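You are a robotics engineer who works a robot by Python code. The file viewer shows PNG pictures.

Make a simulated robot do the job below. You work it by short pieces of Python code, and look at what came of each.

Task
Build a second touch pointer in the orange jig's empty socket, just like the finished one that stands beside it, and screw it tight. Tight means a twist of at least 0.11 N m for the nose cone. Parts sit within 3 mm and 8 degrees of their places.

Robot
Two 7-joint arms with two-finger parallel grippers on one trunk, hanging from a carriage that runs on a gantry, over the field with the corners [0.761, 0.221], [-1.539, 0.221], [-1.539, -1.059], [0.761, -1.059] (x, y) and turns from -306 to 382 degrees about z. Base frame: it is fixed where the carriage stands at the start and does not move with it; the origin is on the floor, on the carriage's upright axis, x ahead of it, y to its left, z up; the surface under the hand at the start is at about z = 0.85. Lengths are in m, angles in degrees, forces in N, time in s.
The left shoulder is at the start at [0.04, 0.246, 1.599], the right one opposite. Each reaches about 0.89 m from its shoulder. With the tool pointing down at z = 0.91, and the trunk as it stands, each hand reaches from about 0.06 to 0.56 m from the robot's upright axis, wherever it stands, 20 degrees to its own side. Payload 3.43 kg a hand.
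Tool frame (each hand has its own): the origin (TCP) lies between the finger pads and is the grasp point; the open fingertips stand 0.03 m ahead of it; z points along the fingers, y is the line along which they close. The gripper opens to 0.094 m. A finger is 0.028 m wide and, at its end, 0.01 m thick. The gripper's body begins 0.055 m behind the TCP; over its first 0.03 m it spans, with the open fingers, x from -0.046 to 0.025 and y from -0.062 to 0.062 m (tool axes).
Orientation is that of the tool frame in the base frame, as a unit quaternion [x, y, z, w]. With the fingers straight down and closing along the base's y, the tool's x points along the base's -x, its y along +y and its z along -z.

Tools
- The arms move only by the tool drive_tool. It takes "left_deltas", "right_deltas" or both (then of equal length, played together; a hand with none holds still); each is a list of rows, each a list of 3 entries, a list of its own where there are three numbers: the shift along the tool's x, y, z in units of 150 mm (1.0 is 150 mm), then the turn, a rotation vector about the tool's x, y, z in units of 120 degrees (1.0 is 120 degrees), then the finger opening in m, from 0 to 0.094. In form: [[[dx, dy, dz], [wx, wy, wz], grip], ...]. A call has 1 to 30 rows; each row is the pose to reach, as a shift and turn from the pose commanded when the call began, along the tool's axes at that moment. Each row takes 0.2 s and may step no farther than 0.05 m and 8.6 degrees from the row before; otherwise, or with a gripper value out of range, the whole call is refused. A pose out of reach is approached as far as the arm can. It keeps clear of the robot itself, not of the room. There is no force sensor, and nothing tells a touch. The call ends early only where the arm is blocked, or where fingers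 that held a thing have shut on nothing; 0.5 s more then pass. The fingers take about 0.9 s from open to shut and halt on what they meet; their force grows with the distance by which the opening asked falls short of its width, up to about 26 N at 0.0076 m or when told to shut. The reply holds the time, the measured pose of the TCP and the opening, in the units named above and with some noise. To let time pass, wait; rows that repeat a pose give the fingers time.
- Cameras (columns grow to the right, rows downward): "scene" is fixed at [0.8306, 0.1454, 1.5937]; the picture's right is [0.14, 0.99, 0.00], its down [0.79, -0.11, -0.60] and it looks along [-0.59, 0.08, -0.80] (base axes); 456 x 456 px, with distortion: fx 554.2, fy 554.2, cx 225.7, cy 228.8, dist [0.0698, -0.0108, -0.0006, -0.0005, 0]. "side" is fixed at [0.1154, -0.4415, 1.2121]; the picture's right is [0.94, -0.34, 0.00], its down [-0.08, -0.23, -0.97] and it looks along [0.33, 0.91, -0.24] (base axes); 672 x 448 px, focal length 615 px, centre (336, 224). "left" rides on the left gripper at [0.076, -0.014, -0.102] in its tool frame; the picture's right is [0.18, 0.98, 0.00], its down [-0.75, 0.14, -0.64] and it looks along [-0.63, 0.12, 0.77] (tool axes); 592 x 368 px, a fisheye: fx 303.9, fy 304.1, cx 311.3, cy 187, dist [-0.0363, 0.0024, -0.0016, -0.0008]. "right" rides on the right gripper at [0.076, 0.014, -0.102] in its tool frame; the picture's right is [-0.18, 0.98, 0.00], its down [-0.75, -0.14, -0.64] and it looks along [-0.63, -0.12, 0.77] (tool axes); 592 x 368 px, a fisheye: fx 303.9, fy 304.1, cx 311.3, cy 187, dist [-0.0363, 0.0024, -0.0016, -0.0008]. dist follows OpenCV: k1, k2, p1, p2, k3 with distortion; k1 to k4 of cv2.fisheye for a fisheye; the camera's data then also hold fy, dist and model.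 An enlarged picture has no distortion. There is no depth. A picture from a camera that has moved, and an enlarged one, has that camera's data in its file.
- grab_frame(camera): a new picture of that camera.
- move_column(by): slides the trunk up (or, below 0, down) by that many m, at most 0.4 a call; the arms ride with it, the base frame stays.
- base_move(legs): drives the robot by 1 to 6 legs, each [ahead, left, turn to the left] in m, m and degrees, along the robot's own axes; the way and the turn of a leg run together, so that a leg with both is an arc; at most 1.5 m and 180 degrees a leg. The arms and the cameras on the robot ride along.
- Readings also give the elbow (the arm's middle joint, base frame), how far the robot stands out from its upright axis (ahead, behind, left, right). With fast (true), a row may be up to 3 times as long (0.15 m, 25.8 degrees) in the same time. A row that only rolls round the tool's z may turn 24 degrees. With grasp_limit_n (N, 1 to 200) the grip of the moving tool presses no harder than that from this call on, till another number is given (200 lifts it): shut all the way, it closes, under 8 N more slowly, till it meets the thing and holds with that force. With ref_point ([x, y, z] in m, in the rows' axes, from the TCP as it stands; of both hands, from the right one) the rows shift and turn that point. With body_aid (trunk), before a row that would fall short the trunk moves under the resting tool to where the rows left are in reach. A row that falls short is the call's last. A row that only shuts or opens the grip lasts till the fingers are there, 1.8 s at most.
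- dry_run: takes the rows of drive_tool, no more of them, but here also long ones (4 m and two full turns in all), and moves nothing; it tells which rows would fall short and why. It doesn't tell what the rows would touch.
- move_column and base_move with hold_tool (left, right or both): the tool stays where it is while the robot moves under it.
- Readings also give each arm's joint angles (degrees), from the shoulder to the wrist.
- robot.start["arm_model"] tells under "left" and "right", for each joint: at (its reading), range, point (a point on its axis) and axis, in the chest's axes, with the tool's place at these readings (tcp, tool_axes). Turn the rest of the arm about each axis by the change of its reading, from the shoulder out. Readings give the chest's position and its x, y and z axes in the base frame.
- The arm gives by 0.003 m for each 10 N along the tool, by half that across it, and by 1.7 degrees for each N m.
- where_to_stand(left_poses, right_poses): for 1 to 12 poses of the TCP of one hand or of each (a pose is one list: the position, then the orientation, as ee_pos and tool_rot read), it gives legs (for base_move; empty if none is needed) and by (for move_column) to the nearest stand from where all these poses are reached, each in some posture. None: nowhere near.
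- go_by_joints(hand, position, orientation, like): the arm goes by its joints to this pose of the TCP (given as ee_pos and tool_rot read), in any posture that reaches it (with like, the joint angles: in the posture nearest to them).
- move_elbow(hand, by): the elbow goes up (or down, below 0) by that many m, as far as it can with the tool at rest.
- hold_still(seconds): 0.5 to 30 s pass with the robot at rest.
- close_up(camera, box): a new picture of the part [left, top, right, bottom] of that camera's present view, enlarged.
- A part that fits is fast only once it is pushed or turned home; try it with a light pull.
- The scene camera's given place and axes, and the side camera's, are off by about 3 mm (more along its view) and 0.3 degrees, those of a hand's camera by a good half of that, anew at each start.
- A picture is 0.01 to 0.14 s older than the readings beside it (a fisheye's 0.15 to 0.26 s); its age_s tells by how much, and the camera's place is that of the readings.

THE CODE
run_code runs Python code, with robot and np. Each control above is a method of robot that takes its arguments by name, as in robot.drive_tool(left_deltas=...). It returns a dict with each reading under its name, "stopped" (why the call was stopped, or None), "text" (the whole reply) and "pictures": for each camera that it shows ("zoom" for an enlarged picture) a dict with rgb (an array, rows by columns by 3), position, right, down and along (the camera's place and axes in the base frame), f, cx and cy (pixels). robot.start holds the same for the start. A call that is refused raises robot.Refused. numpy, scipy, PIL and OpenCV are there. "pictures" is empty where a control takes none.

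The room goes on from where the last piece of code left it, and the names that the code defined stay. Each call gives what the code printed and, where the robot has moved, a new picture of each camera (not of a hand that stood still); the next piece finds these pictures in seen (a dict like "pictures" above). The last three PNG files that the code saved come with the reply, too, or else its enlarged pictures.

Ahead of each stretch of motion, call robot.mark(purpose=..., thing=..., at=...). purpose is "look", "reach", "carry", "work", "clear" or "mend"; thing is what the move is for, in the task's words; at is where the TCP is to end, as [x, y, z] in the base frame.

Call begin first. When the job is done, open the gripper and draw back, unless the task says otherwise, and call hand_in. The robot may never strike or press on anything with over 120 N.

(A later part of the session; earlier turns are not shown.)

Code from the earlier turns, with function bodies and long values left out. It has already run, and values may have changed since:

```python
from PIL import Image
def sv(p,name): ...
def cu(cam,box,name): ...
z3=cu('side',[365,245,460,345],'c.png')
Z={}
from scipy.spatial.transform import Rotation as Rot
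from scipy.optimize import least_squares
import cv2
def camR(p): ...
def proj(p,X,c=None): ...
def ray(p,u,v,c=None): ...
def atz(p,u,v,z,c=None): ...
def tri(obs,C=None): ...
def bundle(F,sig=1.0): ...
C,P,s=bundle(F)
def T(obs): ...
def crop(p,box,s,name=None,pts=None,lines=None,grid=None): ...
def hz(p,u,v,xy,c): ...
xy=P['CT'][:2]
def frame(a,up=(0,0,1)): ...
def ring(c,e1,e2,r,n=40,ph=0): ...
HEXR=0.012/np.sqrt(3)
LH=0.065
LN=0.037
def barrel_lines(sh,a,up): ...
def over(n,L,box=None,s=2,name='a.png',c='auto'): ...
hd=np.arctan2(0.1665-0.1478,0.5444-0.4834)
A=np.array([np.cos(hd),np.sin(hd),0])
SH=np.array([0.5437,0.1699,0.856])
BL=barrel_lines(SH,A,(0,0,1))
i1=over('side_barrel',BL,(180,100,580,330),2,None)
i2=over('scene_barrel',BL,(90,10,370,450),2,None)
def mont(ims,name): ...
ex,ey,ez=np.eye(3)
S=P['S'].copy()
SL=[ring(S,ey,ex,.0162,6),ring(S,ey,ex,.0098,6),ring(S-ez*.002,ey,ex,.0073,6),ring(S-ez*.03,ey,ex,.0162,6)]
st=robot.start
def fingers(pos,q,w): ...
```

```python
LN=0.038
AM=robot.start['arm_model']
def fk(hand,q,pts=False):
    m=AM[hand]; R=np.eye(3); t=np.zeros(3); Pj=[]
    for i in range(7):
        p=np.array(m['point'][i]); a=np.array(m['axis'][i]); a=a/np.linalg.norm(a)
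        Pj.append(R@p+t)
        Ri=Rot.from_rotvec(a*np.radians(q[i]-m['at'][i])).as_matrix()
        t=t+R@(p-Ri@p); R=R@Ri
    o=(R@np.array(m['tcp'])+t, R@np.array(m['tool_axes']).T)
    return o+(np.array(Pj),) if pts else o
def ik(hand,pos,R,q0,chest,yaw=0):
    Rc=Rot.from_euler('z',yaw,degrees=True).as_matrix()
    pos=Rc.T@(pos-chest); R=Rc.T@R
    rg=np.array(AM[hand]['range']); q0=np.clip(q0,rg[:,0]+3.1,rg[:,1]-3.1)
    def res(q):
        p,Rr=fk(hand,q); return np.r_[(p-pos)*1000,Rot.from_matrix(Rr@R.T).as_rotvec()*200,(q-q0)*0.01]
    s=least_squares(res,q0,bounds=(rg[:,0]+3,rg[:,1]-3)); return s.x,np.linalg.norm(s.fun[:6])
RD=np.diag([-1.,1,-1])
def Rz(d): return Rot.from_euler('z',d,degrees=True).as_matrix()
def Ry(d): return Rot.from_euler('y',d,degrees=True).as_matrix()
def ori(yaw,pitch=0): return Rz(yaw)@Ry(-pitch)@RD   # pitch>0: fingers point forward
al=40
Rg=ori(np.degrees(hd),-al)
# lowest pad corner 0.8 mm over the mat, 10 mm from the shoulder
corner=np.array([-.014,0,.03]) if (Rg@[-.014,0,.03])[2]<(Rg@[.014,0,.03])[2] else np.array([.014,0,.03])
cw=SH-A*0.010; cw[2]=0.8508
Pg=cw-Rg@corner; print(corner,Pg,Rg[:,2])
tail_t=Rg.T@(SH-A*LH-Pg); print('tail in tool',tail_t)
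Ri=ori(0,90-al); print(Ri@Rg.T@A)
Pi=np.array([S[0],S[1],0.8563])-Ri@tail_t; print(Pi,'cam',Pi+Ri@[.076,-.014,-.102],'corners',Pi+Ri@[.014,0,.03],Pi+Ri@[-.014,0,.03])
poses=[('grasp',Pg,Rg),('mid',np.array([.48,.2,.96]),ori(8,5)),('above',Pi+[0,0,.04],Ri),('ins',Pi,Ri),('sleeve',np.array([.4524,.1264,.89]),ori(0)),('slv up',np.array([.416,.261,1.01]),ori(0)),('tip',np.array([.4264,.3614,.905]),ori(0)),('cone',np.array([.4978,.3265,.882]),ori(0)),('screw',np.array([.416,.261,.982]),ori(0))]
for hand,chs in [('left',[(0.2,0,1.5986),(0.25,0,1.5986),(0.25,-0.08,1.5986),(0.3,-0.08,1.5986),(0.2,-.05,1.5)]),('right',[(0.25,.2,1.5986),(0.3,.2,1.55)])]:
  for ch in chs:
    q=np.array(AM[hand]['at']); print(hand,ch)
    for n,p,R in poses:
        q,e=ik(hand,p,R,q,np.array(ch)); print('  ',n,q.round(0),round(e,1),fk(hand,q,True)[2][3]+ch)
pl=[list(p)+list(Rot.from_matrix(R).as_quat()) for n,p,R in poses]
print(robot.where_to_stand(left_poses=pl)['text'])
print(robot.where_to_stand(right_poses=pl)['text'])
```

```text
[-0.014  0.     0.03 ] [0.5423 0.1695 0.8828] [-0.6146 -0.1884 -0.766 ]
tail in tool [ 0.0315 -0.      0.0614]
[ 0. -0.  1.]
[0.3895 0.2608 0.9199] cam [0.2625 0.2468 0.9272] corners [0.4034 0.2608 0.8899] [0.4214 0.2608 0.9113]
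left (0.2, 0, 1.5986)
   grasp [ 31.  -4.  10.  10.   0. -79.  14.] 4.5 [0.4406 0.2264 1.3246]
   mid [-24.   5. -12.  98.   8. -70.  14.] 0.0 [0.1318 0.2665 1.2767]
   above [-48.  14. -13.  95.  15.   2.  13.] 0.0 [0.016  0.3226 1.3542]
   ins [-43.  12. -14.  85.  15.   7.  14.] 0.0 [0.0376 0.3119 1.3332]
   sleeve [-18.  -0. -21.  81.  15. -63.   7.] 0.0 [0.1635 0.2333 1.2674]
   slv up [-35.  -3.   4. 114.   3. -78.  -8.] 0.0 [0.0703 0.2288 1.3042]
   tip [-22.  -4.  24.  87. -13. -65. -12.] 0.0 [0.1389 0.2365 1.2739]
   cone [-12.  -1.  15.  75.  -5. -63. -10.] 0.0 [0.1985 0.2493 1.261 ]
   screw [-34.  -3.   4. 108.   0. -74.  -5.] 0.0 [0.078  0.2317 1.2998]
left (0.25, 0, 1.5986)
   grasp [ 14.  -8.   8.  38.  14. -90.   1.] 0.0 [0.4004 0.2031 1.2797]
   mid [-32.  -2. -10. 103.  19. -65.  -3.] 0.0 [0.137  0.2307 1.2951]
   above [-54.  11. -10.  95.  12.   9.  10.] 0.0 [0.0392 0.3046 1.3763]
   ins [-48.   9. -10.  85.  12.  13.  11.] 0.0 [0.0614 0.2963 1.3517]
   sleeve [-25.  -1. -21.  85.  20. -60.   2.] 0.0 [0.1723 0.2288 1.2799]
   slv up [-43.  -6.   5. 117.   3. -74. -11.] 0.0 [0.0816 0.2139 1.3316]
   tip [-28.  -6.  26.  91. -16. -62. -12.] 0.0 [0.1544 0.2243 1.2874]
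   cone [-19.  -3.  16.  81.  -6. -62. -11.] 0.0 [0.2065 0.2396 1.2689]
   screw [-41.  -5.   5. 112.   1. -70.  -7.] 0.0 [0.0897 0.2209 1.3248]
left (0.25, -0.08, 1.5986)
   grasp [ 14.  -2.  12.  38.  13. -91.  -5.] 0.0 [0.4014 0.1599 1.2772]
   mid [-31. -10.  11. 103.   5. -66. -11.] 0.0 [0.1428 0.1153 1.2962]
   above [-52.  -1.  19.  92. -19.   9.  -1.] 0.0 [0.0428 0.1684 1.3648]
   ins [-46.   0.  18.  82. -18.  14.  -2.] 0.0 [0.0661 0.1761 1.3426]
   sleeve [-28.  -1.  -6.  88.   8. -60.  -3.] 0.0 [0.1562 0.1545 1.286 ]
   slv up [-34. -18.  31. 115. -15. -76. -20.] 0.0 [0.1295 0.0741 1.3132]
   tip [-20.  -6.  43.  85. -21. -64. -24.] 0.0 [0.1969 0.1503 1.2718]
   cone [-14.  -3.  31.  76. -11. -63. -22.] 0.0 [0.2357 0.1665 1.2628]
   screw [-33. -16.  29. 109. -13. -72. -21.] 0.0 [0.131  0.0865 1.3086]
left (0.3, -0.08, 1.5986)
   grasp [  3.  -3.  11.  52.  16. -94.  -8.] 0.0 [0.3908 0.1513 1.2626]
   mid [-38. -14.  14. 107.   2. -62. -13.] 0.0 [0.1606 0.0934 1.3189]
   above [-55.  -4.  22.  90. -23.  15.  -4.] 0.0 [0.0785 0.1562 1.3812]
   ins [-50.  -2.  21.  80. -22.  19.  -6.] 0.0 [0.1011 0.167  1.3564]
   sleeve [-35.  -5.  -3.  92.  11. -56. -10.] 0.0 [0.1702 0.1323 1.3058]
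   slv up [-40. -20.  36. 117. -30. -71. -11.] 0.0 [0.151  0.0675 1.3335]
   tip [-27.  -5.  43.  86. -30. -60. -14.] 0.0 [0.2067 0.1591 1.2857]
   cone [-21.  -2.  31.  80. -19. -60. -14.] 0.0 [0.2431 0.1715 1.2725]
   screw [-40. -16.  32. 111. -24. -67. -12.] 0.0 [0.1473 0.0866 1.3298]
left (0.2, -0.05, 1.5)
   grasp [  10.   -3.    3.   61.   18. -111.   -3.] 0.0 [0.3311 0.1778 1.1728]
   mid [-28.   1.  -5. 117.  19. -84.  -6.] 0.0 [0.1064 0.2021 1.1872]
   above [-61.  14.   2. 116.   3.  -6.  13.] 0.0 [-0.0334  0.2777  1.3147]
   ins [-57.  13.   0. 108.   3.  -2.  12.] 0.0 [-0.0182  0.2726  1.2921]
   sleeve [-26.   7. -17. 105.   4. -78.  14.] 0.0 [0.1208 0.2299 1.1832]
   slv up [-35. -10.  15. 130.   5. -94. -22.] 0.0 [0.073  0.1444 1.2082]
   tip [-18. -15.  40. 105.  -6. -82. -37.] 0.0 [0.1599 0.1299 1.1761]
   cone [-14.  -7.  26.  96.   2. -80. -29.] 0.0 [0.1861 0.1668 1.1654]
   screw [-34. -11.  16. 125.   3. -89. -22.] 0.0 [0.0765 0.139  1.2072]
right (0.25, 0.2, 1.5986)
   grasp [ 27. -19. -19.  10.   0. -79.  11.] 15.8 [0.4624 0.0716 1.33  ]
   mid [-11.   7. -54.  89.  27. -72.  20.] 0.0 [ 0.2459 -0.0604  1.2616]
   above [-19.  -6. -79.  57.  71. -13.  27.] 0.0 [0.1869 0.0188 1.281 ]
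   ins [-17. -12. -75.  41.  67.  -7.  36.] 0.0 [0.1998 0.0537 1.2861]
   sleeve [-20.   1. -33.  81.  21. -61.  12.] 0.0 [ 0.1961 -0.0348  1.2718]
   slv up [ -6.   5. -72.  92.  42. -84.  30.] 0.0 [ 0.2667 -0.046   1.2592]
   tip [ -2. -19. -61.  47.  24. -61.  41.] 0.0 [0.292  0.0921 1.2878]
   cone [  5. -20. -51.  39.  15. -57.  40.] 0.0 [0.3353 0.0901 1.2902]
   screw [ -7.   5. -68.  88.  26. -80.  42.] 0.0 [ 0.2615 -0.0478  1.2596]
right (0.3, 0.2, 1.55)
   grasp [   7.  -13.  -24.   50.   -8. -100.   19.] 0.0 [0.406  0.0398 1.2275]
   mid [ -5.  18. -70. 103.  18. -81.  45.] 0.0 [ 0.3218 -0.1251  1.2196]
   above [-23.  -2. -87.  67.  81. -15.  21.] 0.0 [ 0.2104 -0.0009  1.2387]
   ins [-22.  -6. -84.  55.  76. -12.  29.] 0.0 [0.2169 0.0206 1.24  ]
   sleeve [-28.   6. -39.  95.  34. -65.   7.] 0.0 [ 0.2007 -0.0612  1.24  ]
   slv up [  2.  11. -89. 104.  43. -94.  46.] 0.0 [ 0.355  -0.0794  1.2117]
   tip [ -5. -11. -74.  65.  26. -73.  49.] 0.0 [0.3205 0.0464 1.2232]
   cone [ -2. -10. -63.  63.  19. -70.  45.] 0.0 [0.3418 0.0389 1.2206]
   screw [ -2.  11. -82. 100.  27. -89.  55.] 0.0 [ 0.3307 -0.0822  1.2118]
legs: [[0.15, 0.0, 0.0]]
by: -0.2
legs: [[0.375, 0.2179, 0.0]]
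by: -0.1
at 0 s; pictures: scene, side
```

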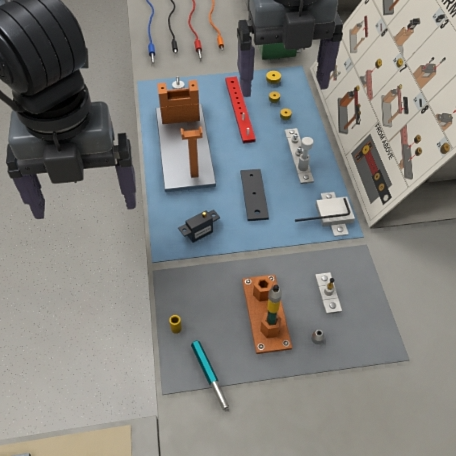

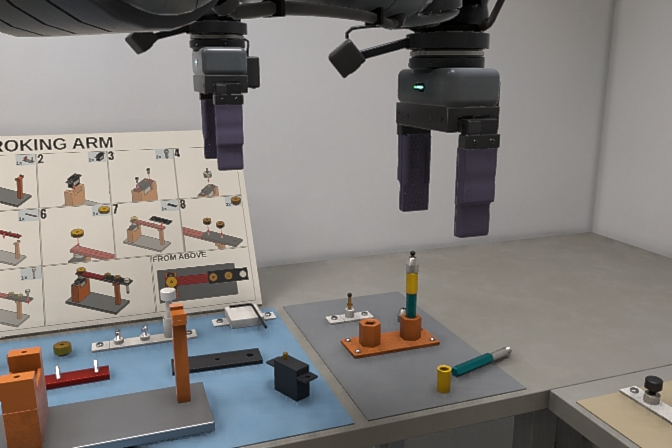

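```python
cw=SH-A*0.008; cw[2]=0.8510
Pg=cw-Rg@corner
robot.mark(purpose='reach',thing='teal barrel of the touch pointer',at=Pg.tolist())
r=robot.base_move(legs=[[0.28,-0.08,0]])
print(r['text'])
g=robot.grab_frame(camera='side'); print(g.keys(), g['text'])
```

```text
clock: 1.9
left_ee_pos: [0.529, 0.2295, 1.1308]
left_tool_rot: [0.0, 1.0, 0.0, 0.0]
left_width: 0.0939
left_joint angles: [-31.7, -2.0, 8.3, 130.7, 16.2, -99.5, -24.1]
left_elbow: [0.1762, 0.1591, 1.294]
right_ee_pos: [0.6775, -0.0384, 1.1072]
right_tool_rot: [0.0, 1.0, 0.0, 0.0]
right_width: 0.094
right_joint angles: [8.1, -6.5, -39.4, 88.7, 1.5, -99.1, 38.4]
right_elbow: [0.3993, -0.2695, 1.2684]
trunk travel left (down, up): [-0.752, 0.029]
robot x, y, heading: [0.2849, -0.0785, -0.2]
stands out: [0.446, 0.178, 0.371, 0.31]
chest position: [0.2881, -0.081, 1.5986]
chest axes: [[1.0, -0.0001, 0.0014], [0.0001, 1.0, -0.0004], [-0.0014, 0.0004, 1.0]]
dict_keys(['stopped', 'text', 'taken', 'pictures']) taken
at 2 s; pictures: scene, right, left, side
```

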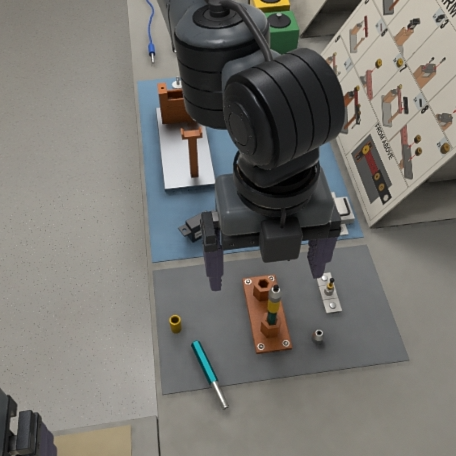

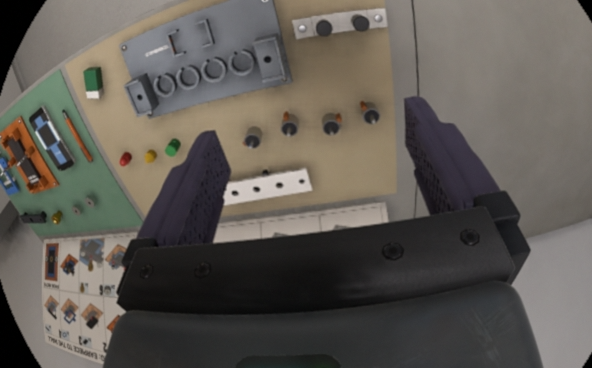

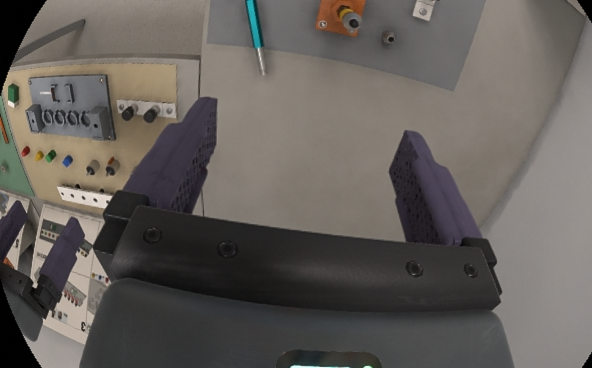

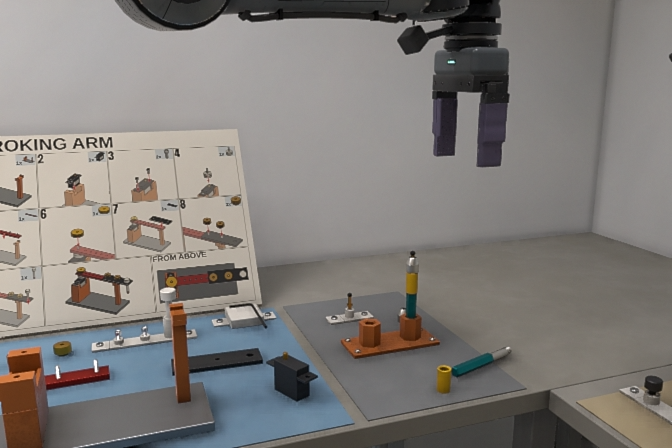

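```python
from scipy.interpolate import PchipInterpolator, CubicSpline
for i in range(5):
    p=robot.grab_frame(camera='left')['pictures']['left']; print(p['position'],p['right'],p['along'])
cmd={'p':np.array(r['left_ee_pos']),'R':Rot.from_quat(r['left_tool_rot']).as_matrix(),'g':0.094}
def rows_of(seq):
    return [[(cmd['R'].T@(p-cmd['p'])/0.15).tolist(),(np.degrees(Rot.from_matrix(cmd['R'].T@R).as_rotvec())/120).tolist(),float(g)] for p,R,g in seq]
def path(wps,step=0.03,ang=6.0,nmin=2,ease=True,n=None):
    W=[(cmd['p'],cmd['R'],cmd['g'])]+[(np.array(p,float),R,g) for p,R,g in wps]
    V=np.array([np.r_[p,Rot.from_matrix(cmd['R'].T@R).as_rotvec(),g] for p,R,g in W])
    d=np.maximum(np.maximum(np.linalg.norm(np.diff(V[:,:3],axis=0),axis=1)/step,np.degrees(np.linalg.norm(np.diff(V[:,3:6],axis=0),axis=1))/ang),1e-3)
    u=np.r_[0,np.cumsum(d)]; f=PchipInterpolator(u,V)
    n=n or max(nmin,int(np.ceil(u[-1]*(1.3 if ease else 1))))
    t=np.arange(1,n+1)/n
    if ease:
        a=0.23; t=np.where(t<a,t*t/(2*a),np.where(t>1-a,1-a-(1-t)**2/(2*a),t-a/2))/(1-a)
    return [(v[:3],cmd['R']@Rot.from_rotvec(v[3:6]).as_matrix(),float(np.clip(v[6],0,.094))) for v in f(t*u[-1])]
LOG=[]
def meas(r): return np.array(r['left_ee_pos']),Rot.from_quat(r['left_tool_rot']).as_matrix()
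def play(seq,quiet=False,**kw):
    r=robot.drive_tool(left_deltas=rows_of(seq),**kw)
    cmd.update(p=seq[-1][0].copy(),R=seq[-1][1].copy(),g=seq[-1][2])
    p,R=meas(r); e=np.degrees(Rot.from_matrix(R@cmd['R'].T).as_rotvec())
    LOG.append((dict(cmd),{k:v for k,v in r.items() if k!='pictures'}))
    if not quiet or r['stopped']: print('t',r['clock'],'stop',r['stopped'],'p',p,'err mm',((p-cmd['p'])*1000).round(1),'deg',e.round(2),'w',r['left_width'],'q',r['left_joint angles'])
    return r
seq=path([(Pg+[0.005,0.0,0.09],ori(np.degrees(hd),-34),0.045),(Pg+[0,0,0.02],Rg,0.034)],step=0.035)
print(len(seq)); print(robot.dry_run(left_deltas=rows_of(seq+[(Pg,Rg,.034)]))['text'])
```

```text
[0.4508 0.2153 1.2335] [-0.1823  0.9833 -0.0004] [ 0.6333  0.1171 -0.765 ]
[0.4508 0.2153 1.2335] [-0.1823  0.9833 -0.0004] [ 0.6333  0.1171 -0.765 ]
[0.4508 0.2153 1.2335] [-0.1823  0.9833 -0.0004] [ 0.6333  0.1171 -0.765 ]
[0.4508 0.2153 1.2335] [-0.1823  0.9833 -0.0004] [ 0.6333  0.1171 -0.765 ]
[0.4508 0.2153 1.2335] [-0.1823  0.9833 -0.0004] [ 0.6333  0.1171 -0.765 ]
11
left hand would fall short: row 2, 3, 4, 5, 6, 7, 8, 9, 10, 11, 12 (row 2: the arm would meet the robot's body; short by 0.015 m and 5.0 degrees; another posture of the arm reaches the last pose; with body_aid the robot looks for a place from which the rows are in reach)
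at 2 s; pictures: scene, side
```

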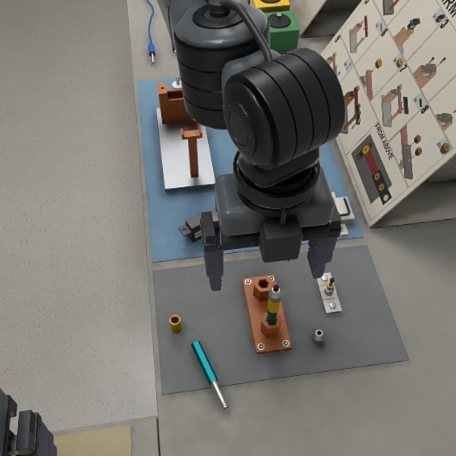

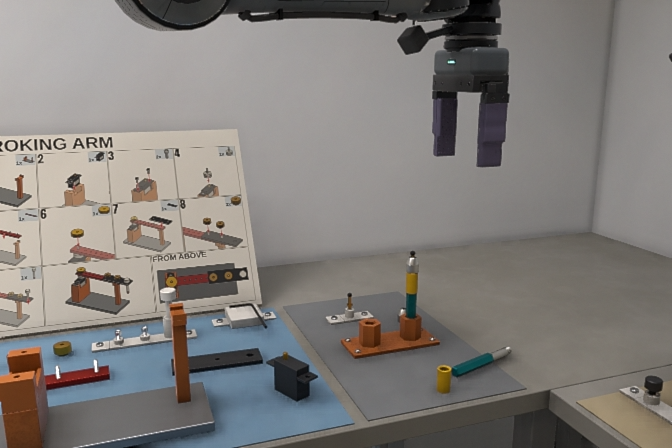

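```python
H=np.degrees(hd)
cands={
 'a':[(Pg+[0.0,0.005,0.15],ori(H*.6,-8),0.06),(Pg+[0.0,0.0,0.07],ori(H,-25),0.04),(Pg+[0,0,0.02],Rg,0.034)],
 'b':[(Pg+[0.03,0.005,0.15],ori(H*.6,-10),0.06),(Pg+[0.025,0.005,0.07],ori(H,-28),0.04),(Pg+[0,0,0.02],Rg,0.034)]}
CH=np.array(r['chest position'])
for k,w in cands.items():
    seq=path(w,step=0.035)
    print(k,len(seq),robot.dry_run(left_deltas=rows_of(seq+[(Pg,Rg,.034)]))['text'])
    q=np.array(r['left_joint angles']); o=[]
    for p,R,g in seq+[(Pg,Rg,.034)]:
        q,e=ik('left',p,R,q,CH); o.append(round(q[5]))
    print(o,q.round())
```

```text
a 12 every row is in reach
[-99, -97, -95, -94, -94, -95, -96, -98, -99, -99, -99, -99, -94] [  6.  -3.  11.  49.  15. -94.  -7.]
b 12 every row is in reach
[-99, -98, -98, -98, -98, -98, -99, -100, -100, -100, -99, -99, -94] [  6.  -3.  11.  49.  15. -94.  -7.]
at 2 s; pictures: scene, side
```

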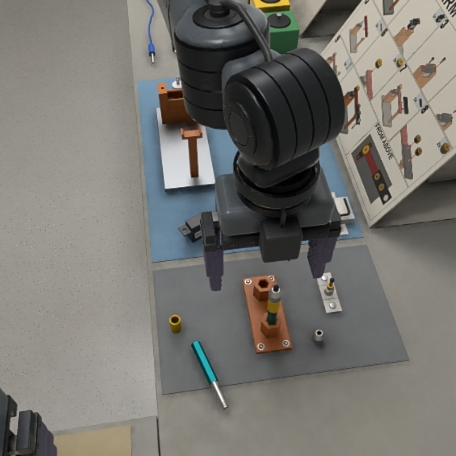

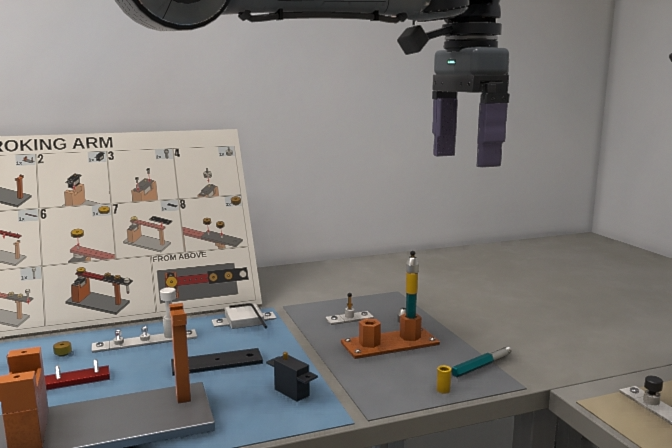

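```python
w=cands['a']; w[-1]=(Pg+[0,0,0.014],Rg,0.034)
r=play(path(w,step=0.035))
print(r['chest position'],r['chest axes'])
def box_for(cam,X,half):
    p=robot.grab_frame(camera=cam)['pictures'][cam]
    Y=(np.array(X)-p['position'])@camR(p)
    if cam in('left','right'):
        uv=cv2.fisheye.projectPoints(Y.reshape(1,1,3),np.zeros(3),np.zeros(3),np.array([[303.9,0,311.3],[0,304.1,187],[0,0,1.]]),np.array([-0.0363,0.0024,-0.0016,-0.0008]))[0].ravel()
    else: uv=proj(p,np.array(X))
    hx,hy=(half,half) if np.isscalar(half) else half
    h,w=p['rgb'].shape[:2]
    return [int(max(0,uv[0]-hx)),int(max(0,uv[1]-hy)),int(min(w,uv[0]+hx)),int(min(h,uv[1]+hy))]
def shot(n,X,half):
    cam=n.split('_')[0]; Z[n]=robot.close_up(camera=cam,box=box_for(cam,X,half))['pictures']['zoom']; return Z[n]
p,R=meas(r); BL=barrel_lines(SH,A,ez); FL=fingers(p,r['left_tool_rot'],r['left_width'])
shot('side_1',SH+[-.01,0,.015],(56,37)); shot('left_1',SH,90); shot('scene_1',SH,50)
over('side_1',BL+FL,None,2,'a.png'); over('left_1',BL+FL,None,2,'b.png');
```

```text
t 4.7 stop None p [0.5432 0.1714 0.8959] err mm [-1.   1.3 -1.1] deg [ 0.15 -0.14 -0.2 ] w 0.0341 q [3.6, -3.1, 9.5, 54.2, 15.3, -97.2, -7.0]
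[0.286, -0.0793, 1.598] [[1.0, -0.0001, 0.0], [0.0001, 1.0, 0.0], [0.0, 0.0, 1.0]]
at 5 s; pictures: scene, left, side, a.png, b.png
```

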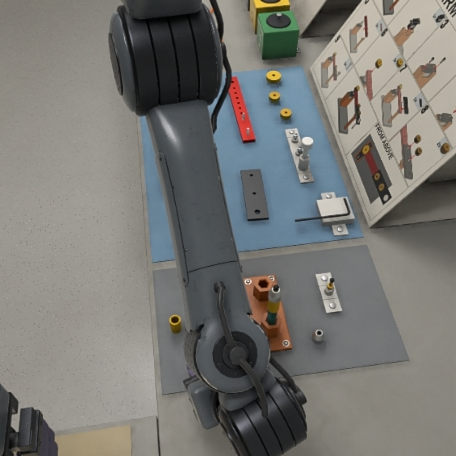

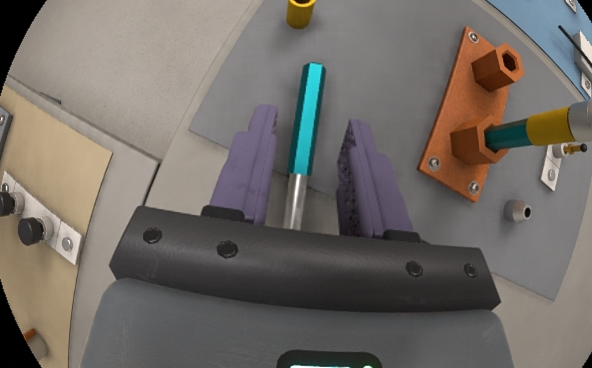

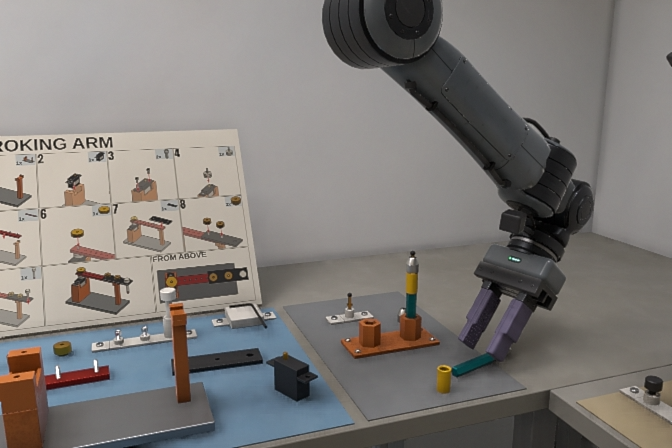

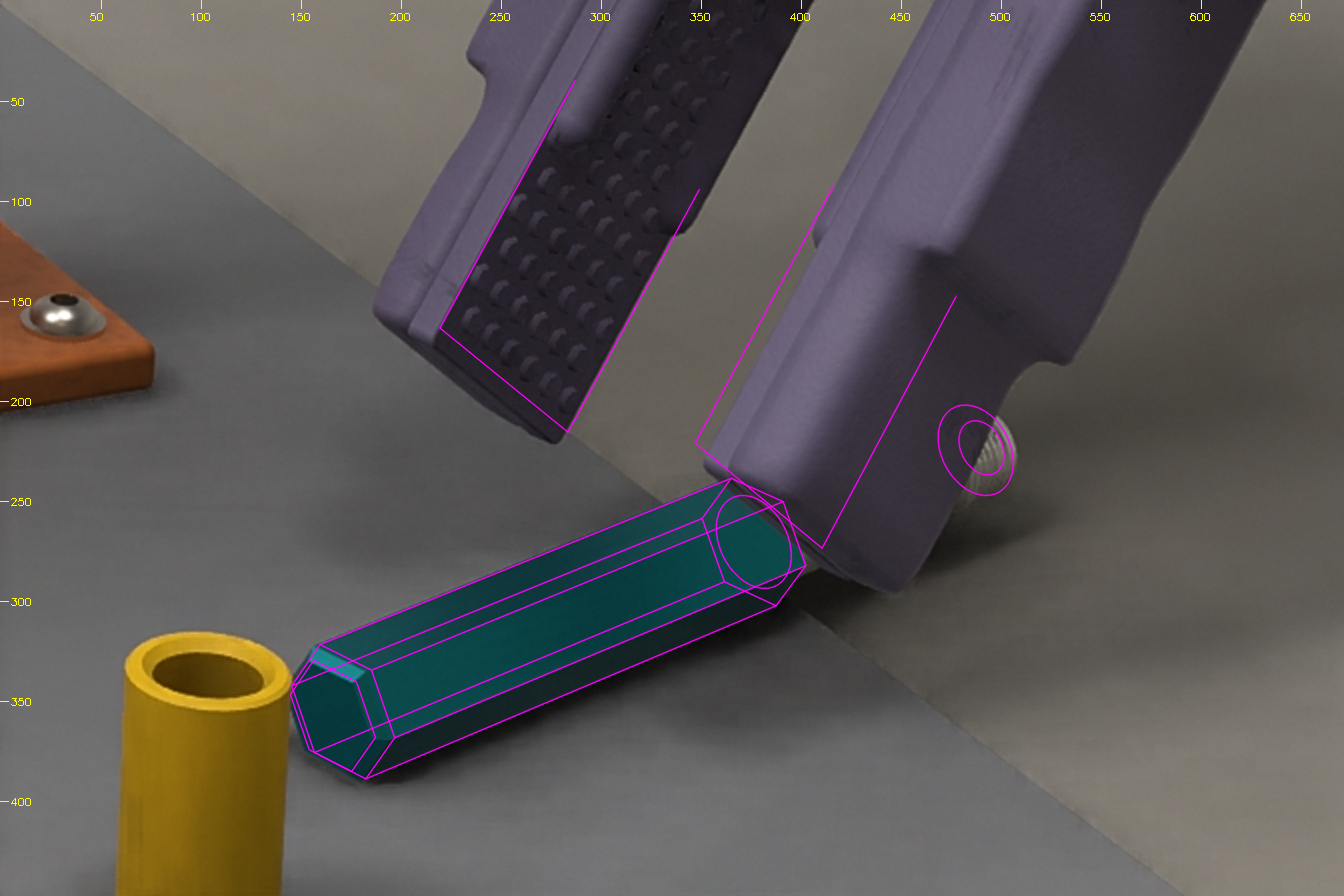

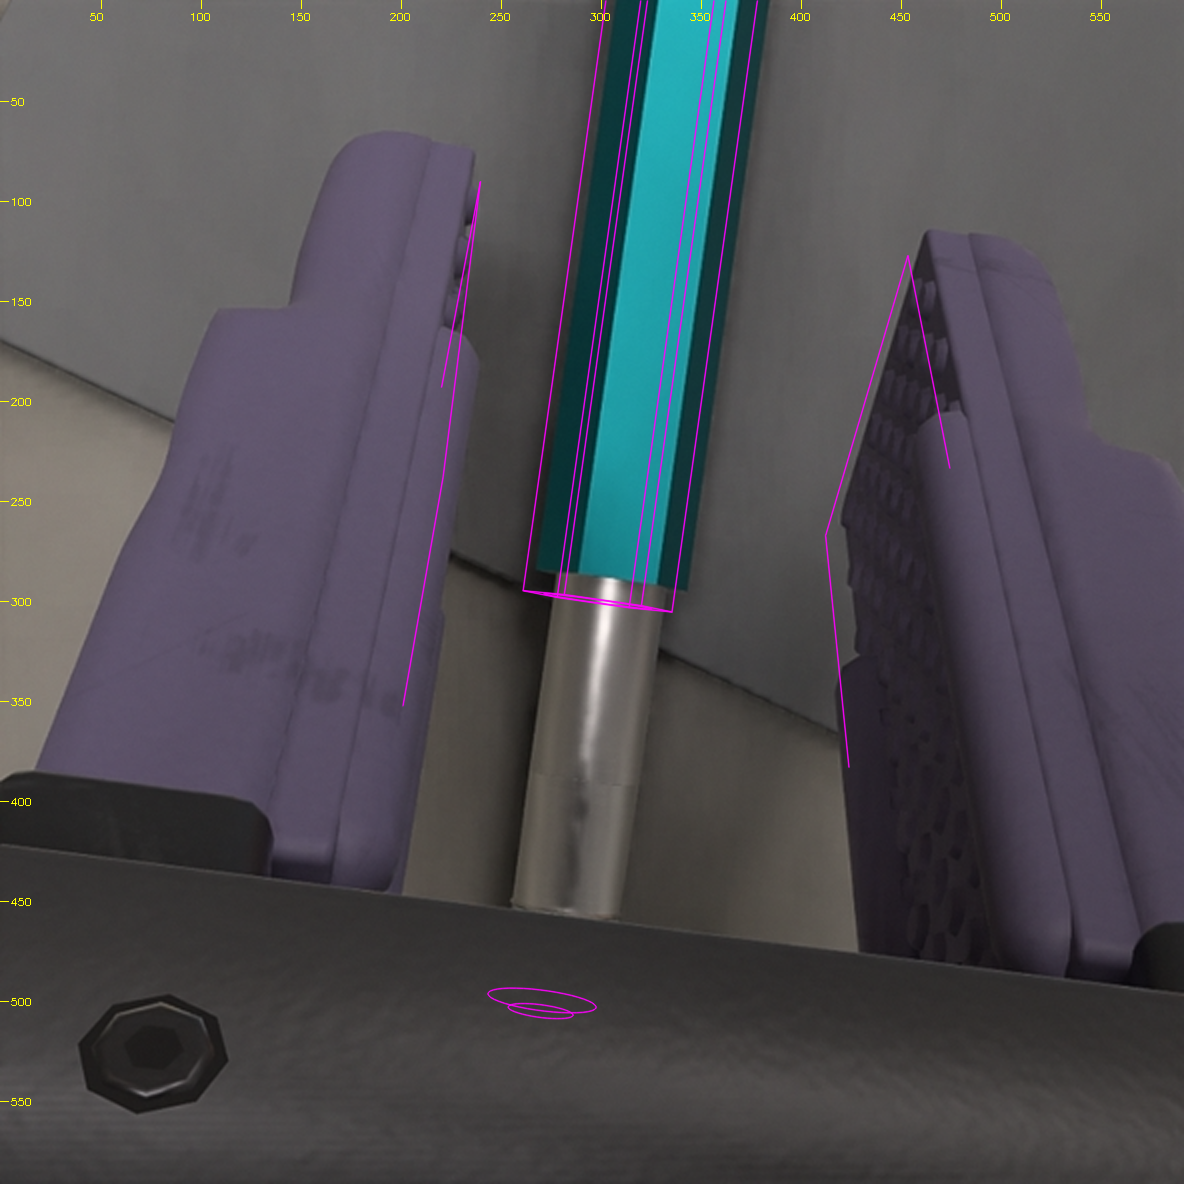

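```python
Z['left_2']=cu('left',[410,20,592,235],'a.png')
Z['left_3']=cu('left',[255,0,375,140],'b.png')
print(Z['left_2']['position']-R@[.076,-.014,-.102], fk('left',r['left_joint angles'])[0]+r['chest position'],p)
over('left_2',[ring(P[k],ex,ey,.001,8) for k in P]+SL[1:3],None,2,'a.png');
over('left_3',BL+[ring(P['ST']-[0,0,.028],ex,ey,.0078)],None,2,'b.png');
```

```text
[0.5411 0.1709 0.8979] [0.5406 0.1713 0.8956] [0.5432 0.1714 0.8959]
at 5 s; pictures: a.png, b.png
```

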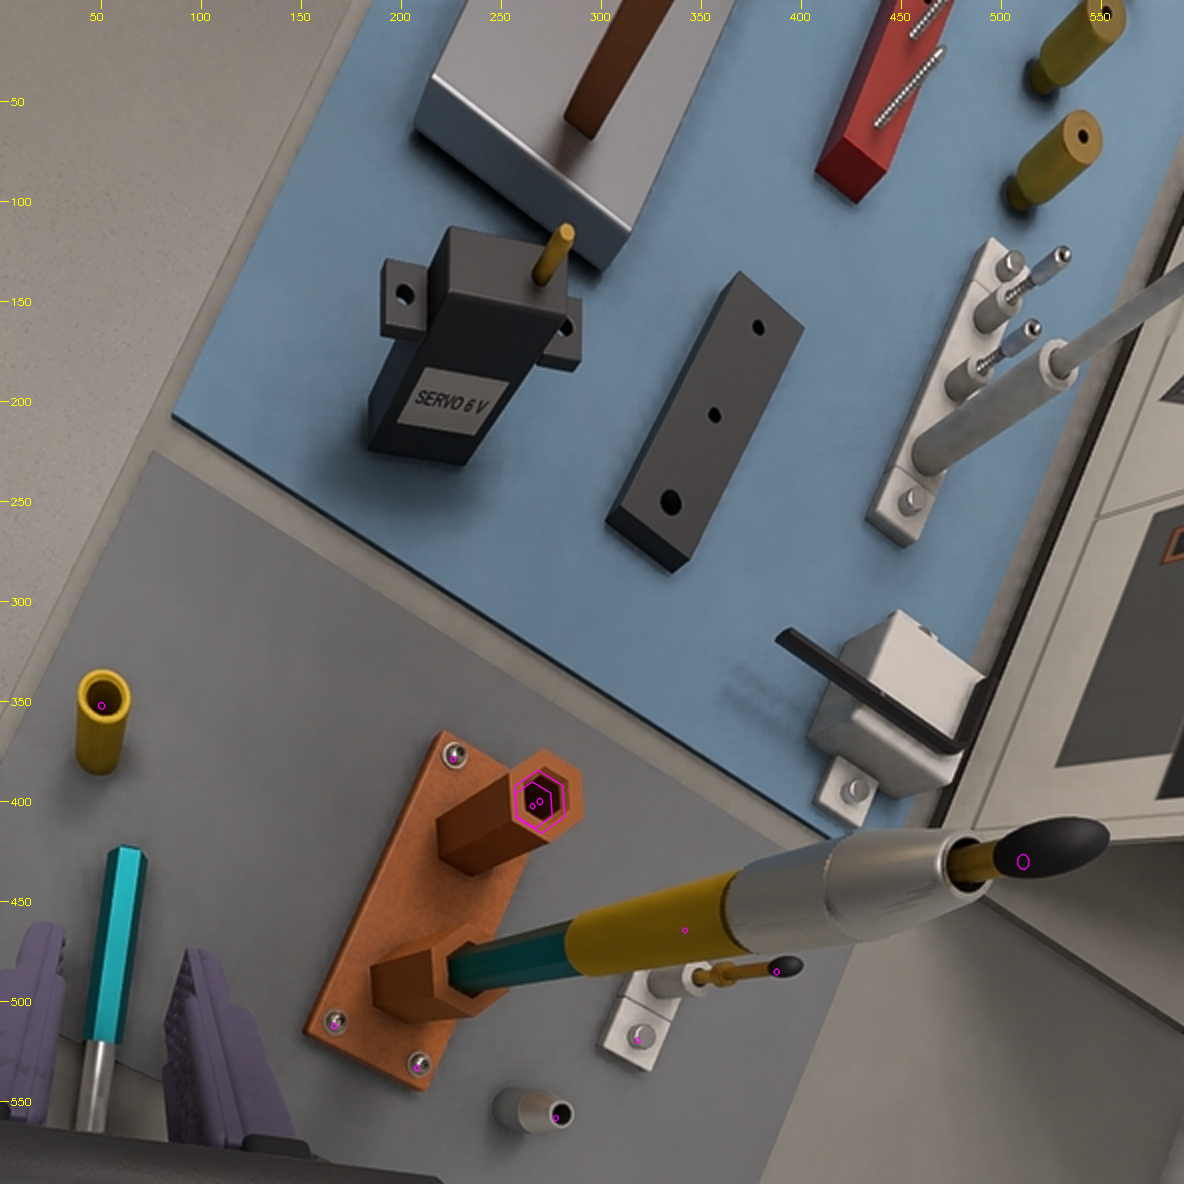

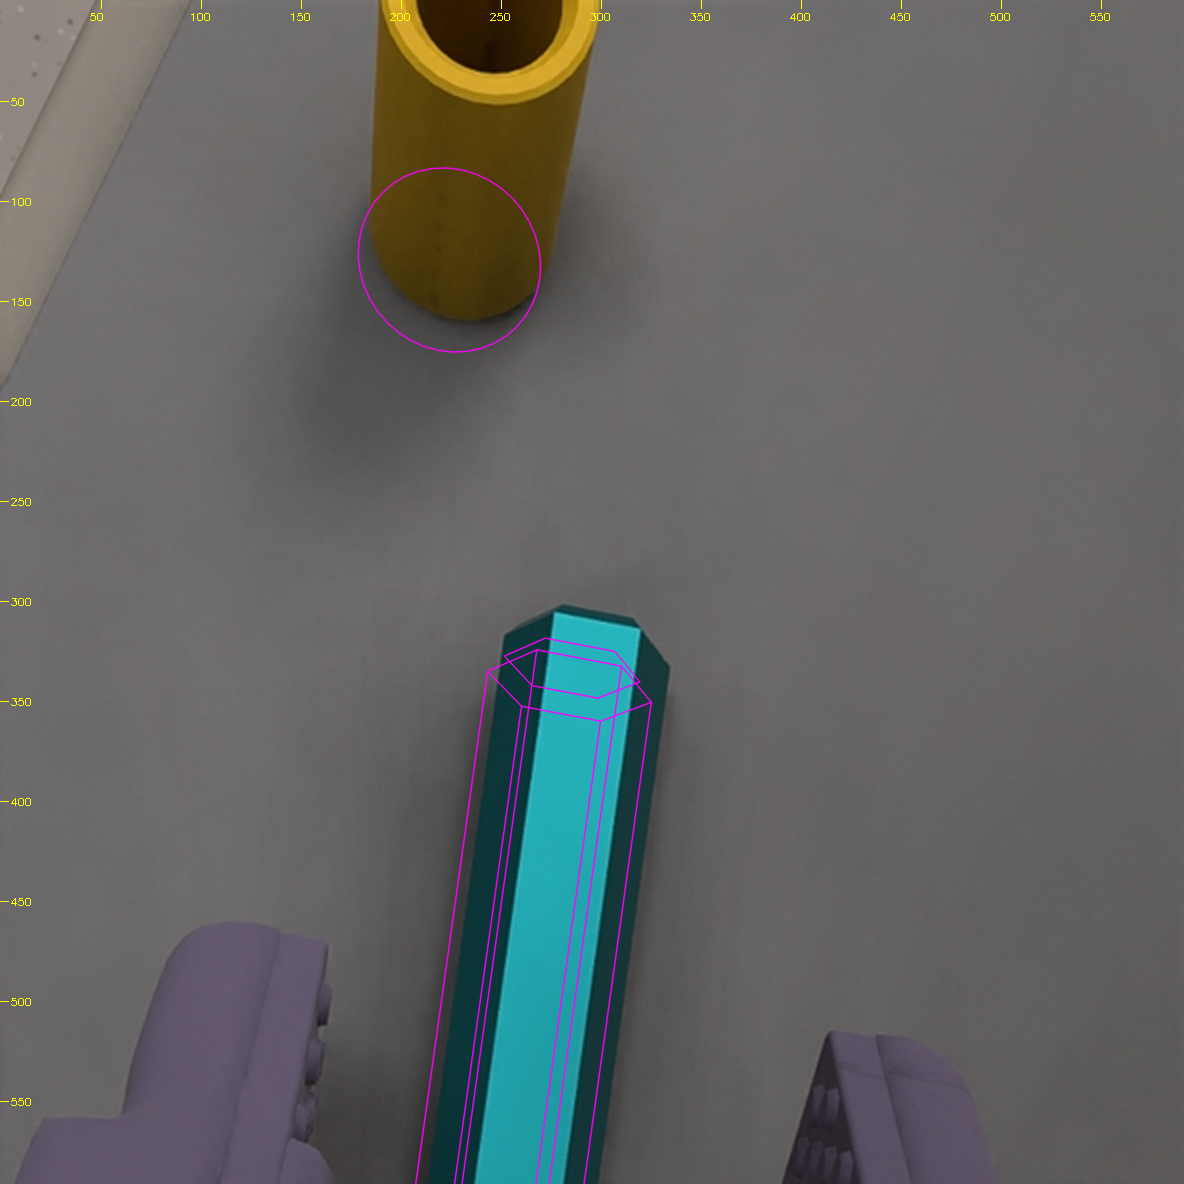

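```python
def pnp(obs,c0=None):
    def res(c): return np.concatenate([(proj(Z[n],X,c)-uv)/s for n,X,uv,s in obs]+[c[:3]/.004,c[3:]/.01])
    s=least_squares(res,np.zeros(6) if c0 is None else c0,x_scale=1e-3); return s.x,s.fun
def h2(u,v,s=2): return np.array([(u+.5)/s-.5,(v+.5)/s-.5])
h1r,h0r=BL[0],BL[1]  # 0:+side(left of barrel), 1,2 top, 3:-side
obs=[('left_2',P[k],h2(*uv),1.) for k,uv in dict(ST=(104,696),s1=(457,753),S=(546,796),s3=(338,1020),s4=(422,1063),CT=(561.5,1114),BN=(785,967),h2=(642,1036)).items()]+[('left_2',P['BF'],h2(1046,849),4.)]
obs+=[('left_1',h1r[i],h2(*uv),2.) for i,uv in enumerate([(688,590),(657,585),(578,574),(537,568)])]
obs+=[('left_3',h0r[i],h2(*uv),2.) for i,uv in enumerate([(670,666),(640,629),(555,612),(505,636)])]
c,f=pnp(obs); print(c[:3]*1000,np.degrees(c[3:]),f.round(1))
def campose(pz,c): R=camR(pz); return np.array(pz['position'])+R@c[:3],R@Rot.from_rotvec(c[3:]).as_matrix()
tc,Rc=campose(Z['left_2'],c); print('cam in tool',R.T@(tc-p),R.T@Rc, 'given', R.T@(Z['left_2']['position']-p), R.T@camR(Z['left_2']))
p0,R0=meas(robot.start); tc0,Rc0=campose(Z['left_jig'],C['left']); print('start',R0.T@(tc0-p0),R0.T@Rc0,R0.T@(Z['left_jig']['position']-p0))
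over('left_1',BL+FL,None,2,'b.png',c=c);
```

```text
[-1.5338  2.1336  0.9809] [-0.0827  0.3502 -0.2252] [ 1.3 -0.8  0.9 -0.6  0.7 -1.   0.4  0.1 -0.  -0.1 -0.3 -0.4 -1.  -0.2  0.3  0.   0.8 -0.5 -0.6 -0.2 -0.3 -0.7 -0.  -0.9 -0.4 -0.2 -0.2  1.1  0.1  0.9 -0.
  0.9 -0.2  0.5 -0.4  0.5  0.2 -0.1  0.6 -0.4]
cam in tool [ 0.0764 -0.015  -0.1028] [[ 0.1903 -0.7526 -0.6303]
 [ 0.9817  0.1437  0.1248]
 [-0.0034 -0.6426  0.7662]] given [ 0.0789 -0.0139 -0.1022] [[ 0.1835 -0.7543 -0.6304]
 [ 0.983   0.14    0.1186]
 [-0.0012 -0.6415  0.7672]]
start [ 0.0763 -0.0138 -0.1042] [[ 0.1848 -0.7536 -0.6308]
 [ 0.9828  0.1418  0.1185]
 [ 0.0001 -0.6418  0.7669]] [ 0.0761 -0.0142 -0.1035]
at 5 s; pictures: b.png
```

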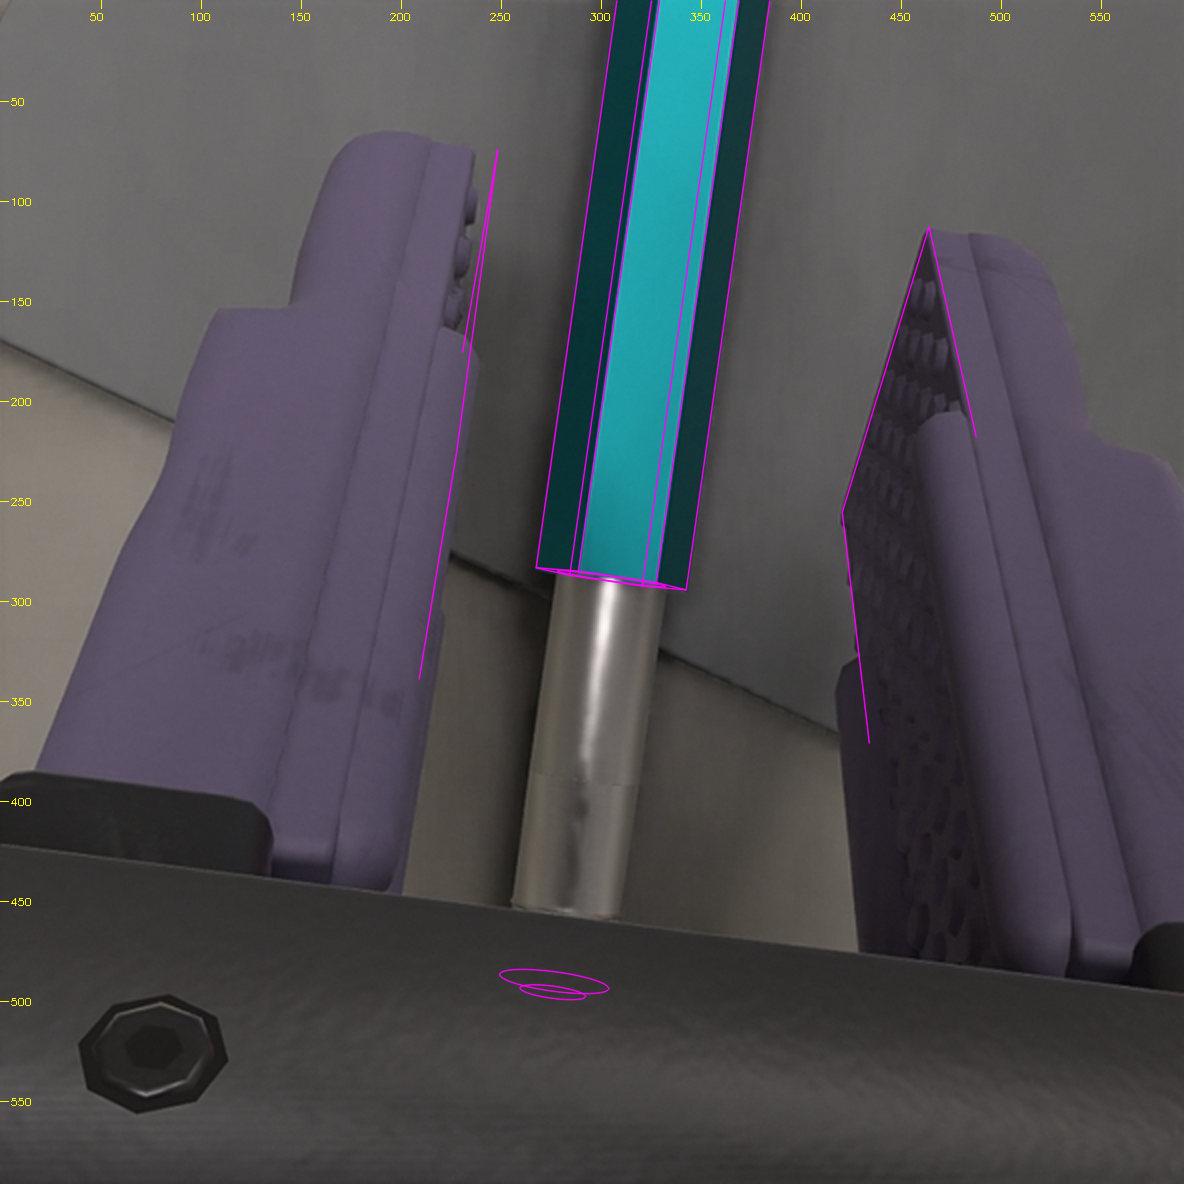

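```python
HE_t=np.array([0.0764,-0.0143,-0.1028]); HE_R=R.T@Rc   # hand camera in the tool frame
cmd['p']=cmd['p']+[-0.0009,0.0007,-0.0010]
r=play(path([(Pg,Rg,0.034)],n=3)+[(Pg,Rg,0.0)])
def handview(n,p,R):
    z=dict(Z[n]); Rc=R@HE_R; z.update(position=p+R@HE_t,right=Rc[:,0],down=Rc[:,1],along=Rc[:,2]); Z[n]=z; return z
p,R=meas(r); FL=fingers(cmd['p'],Rot.from_matrix(cmd['R']).as_quat(),r['left_width'])
shot('side_1',SH+[-.01,0,.015],(56,37)); Z['left_1']=cu('left',[215,40,415,240],'b.png'); handview('left_1',cmd['p'],cmd['R'])
over('side_1',BL+FL,None,2,'a.png'); over('left_1',BL+FL,None,2,'b.png',c=None);
```

```text
t 6.3 stop None p [0.5435 0.1709 0.8834] err mm [-0.7  0.8  0.4] deg [ 0.15 -0.14 -0.2 ] w 0.0127 q [5.8, -3.1, 10.6, 49.3, 14.6, -94.2, -6.8]
at 6 s; pictures: scene, left, side, a.png, b.png
```

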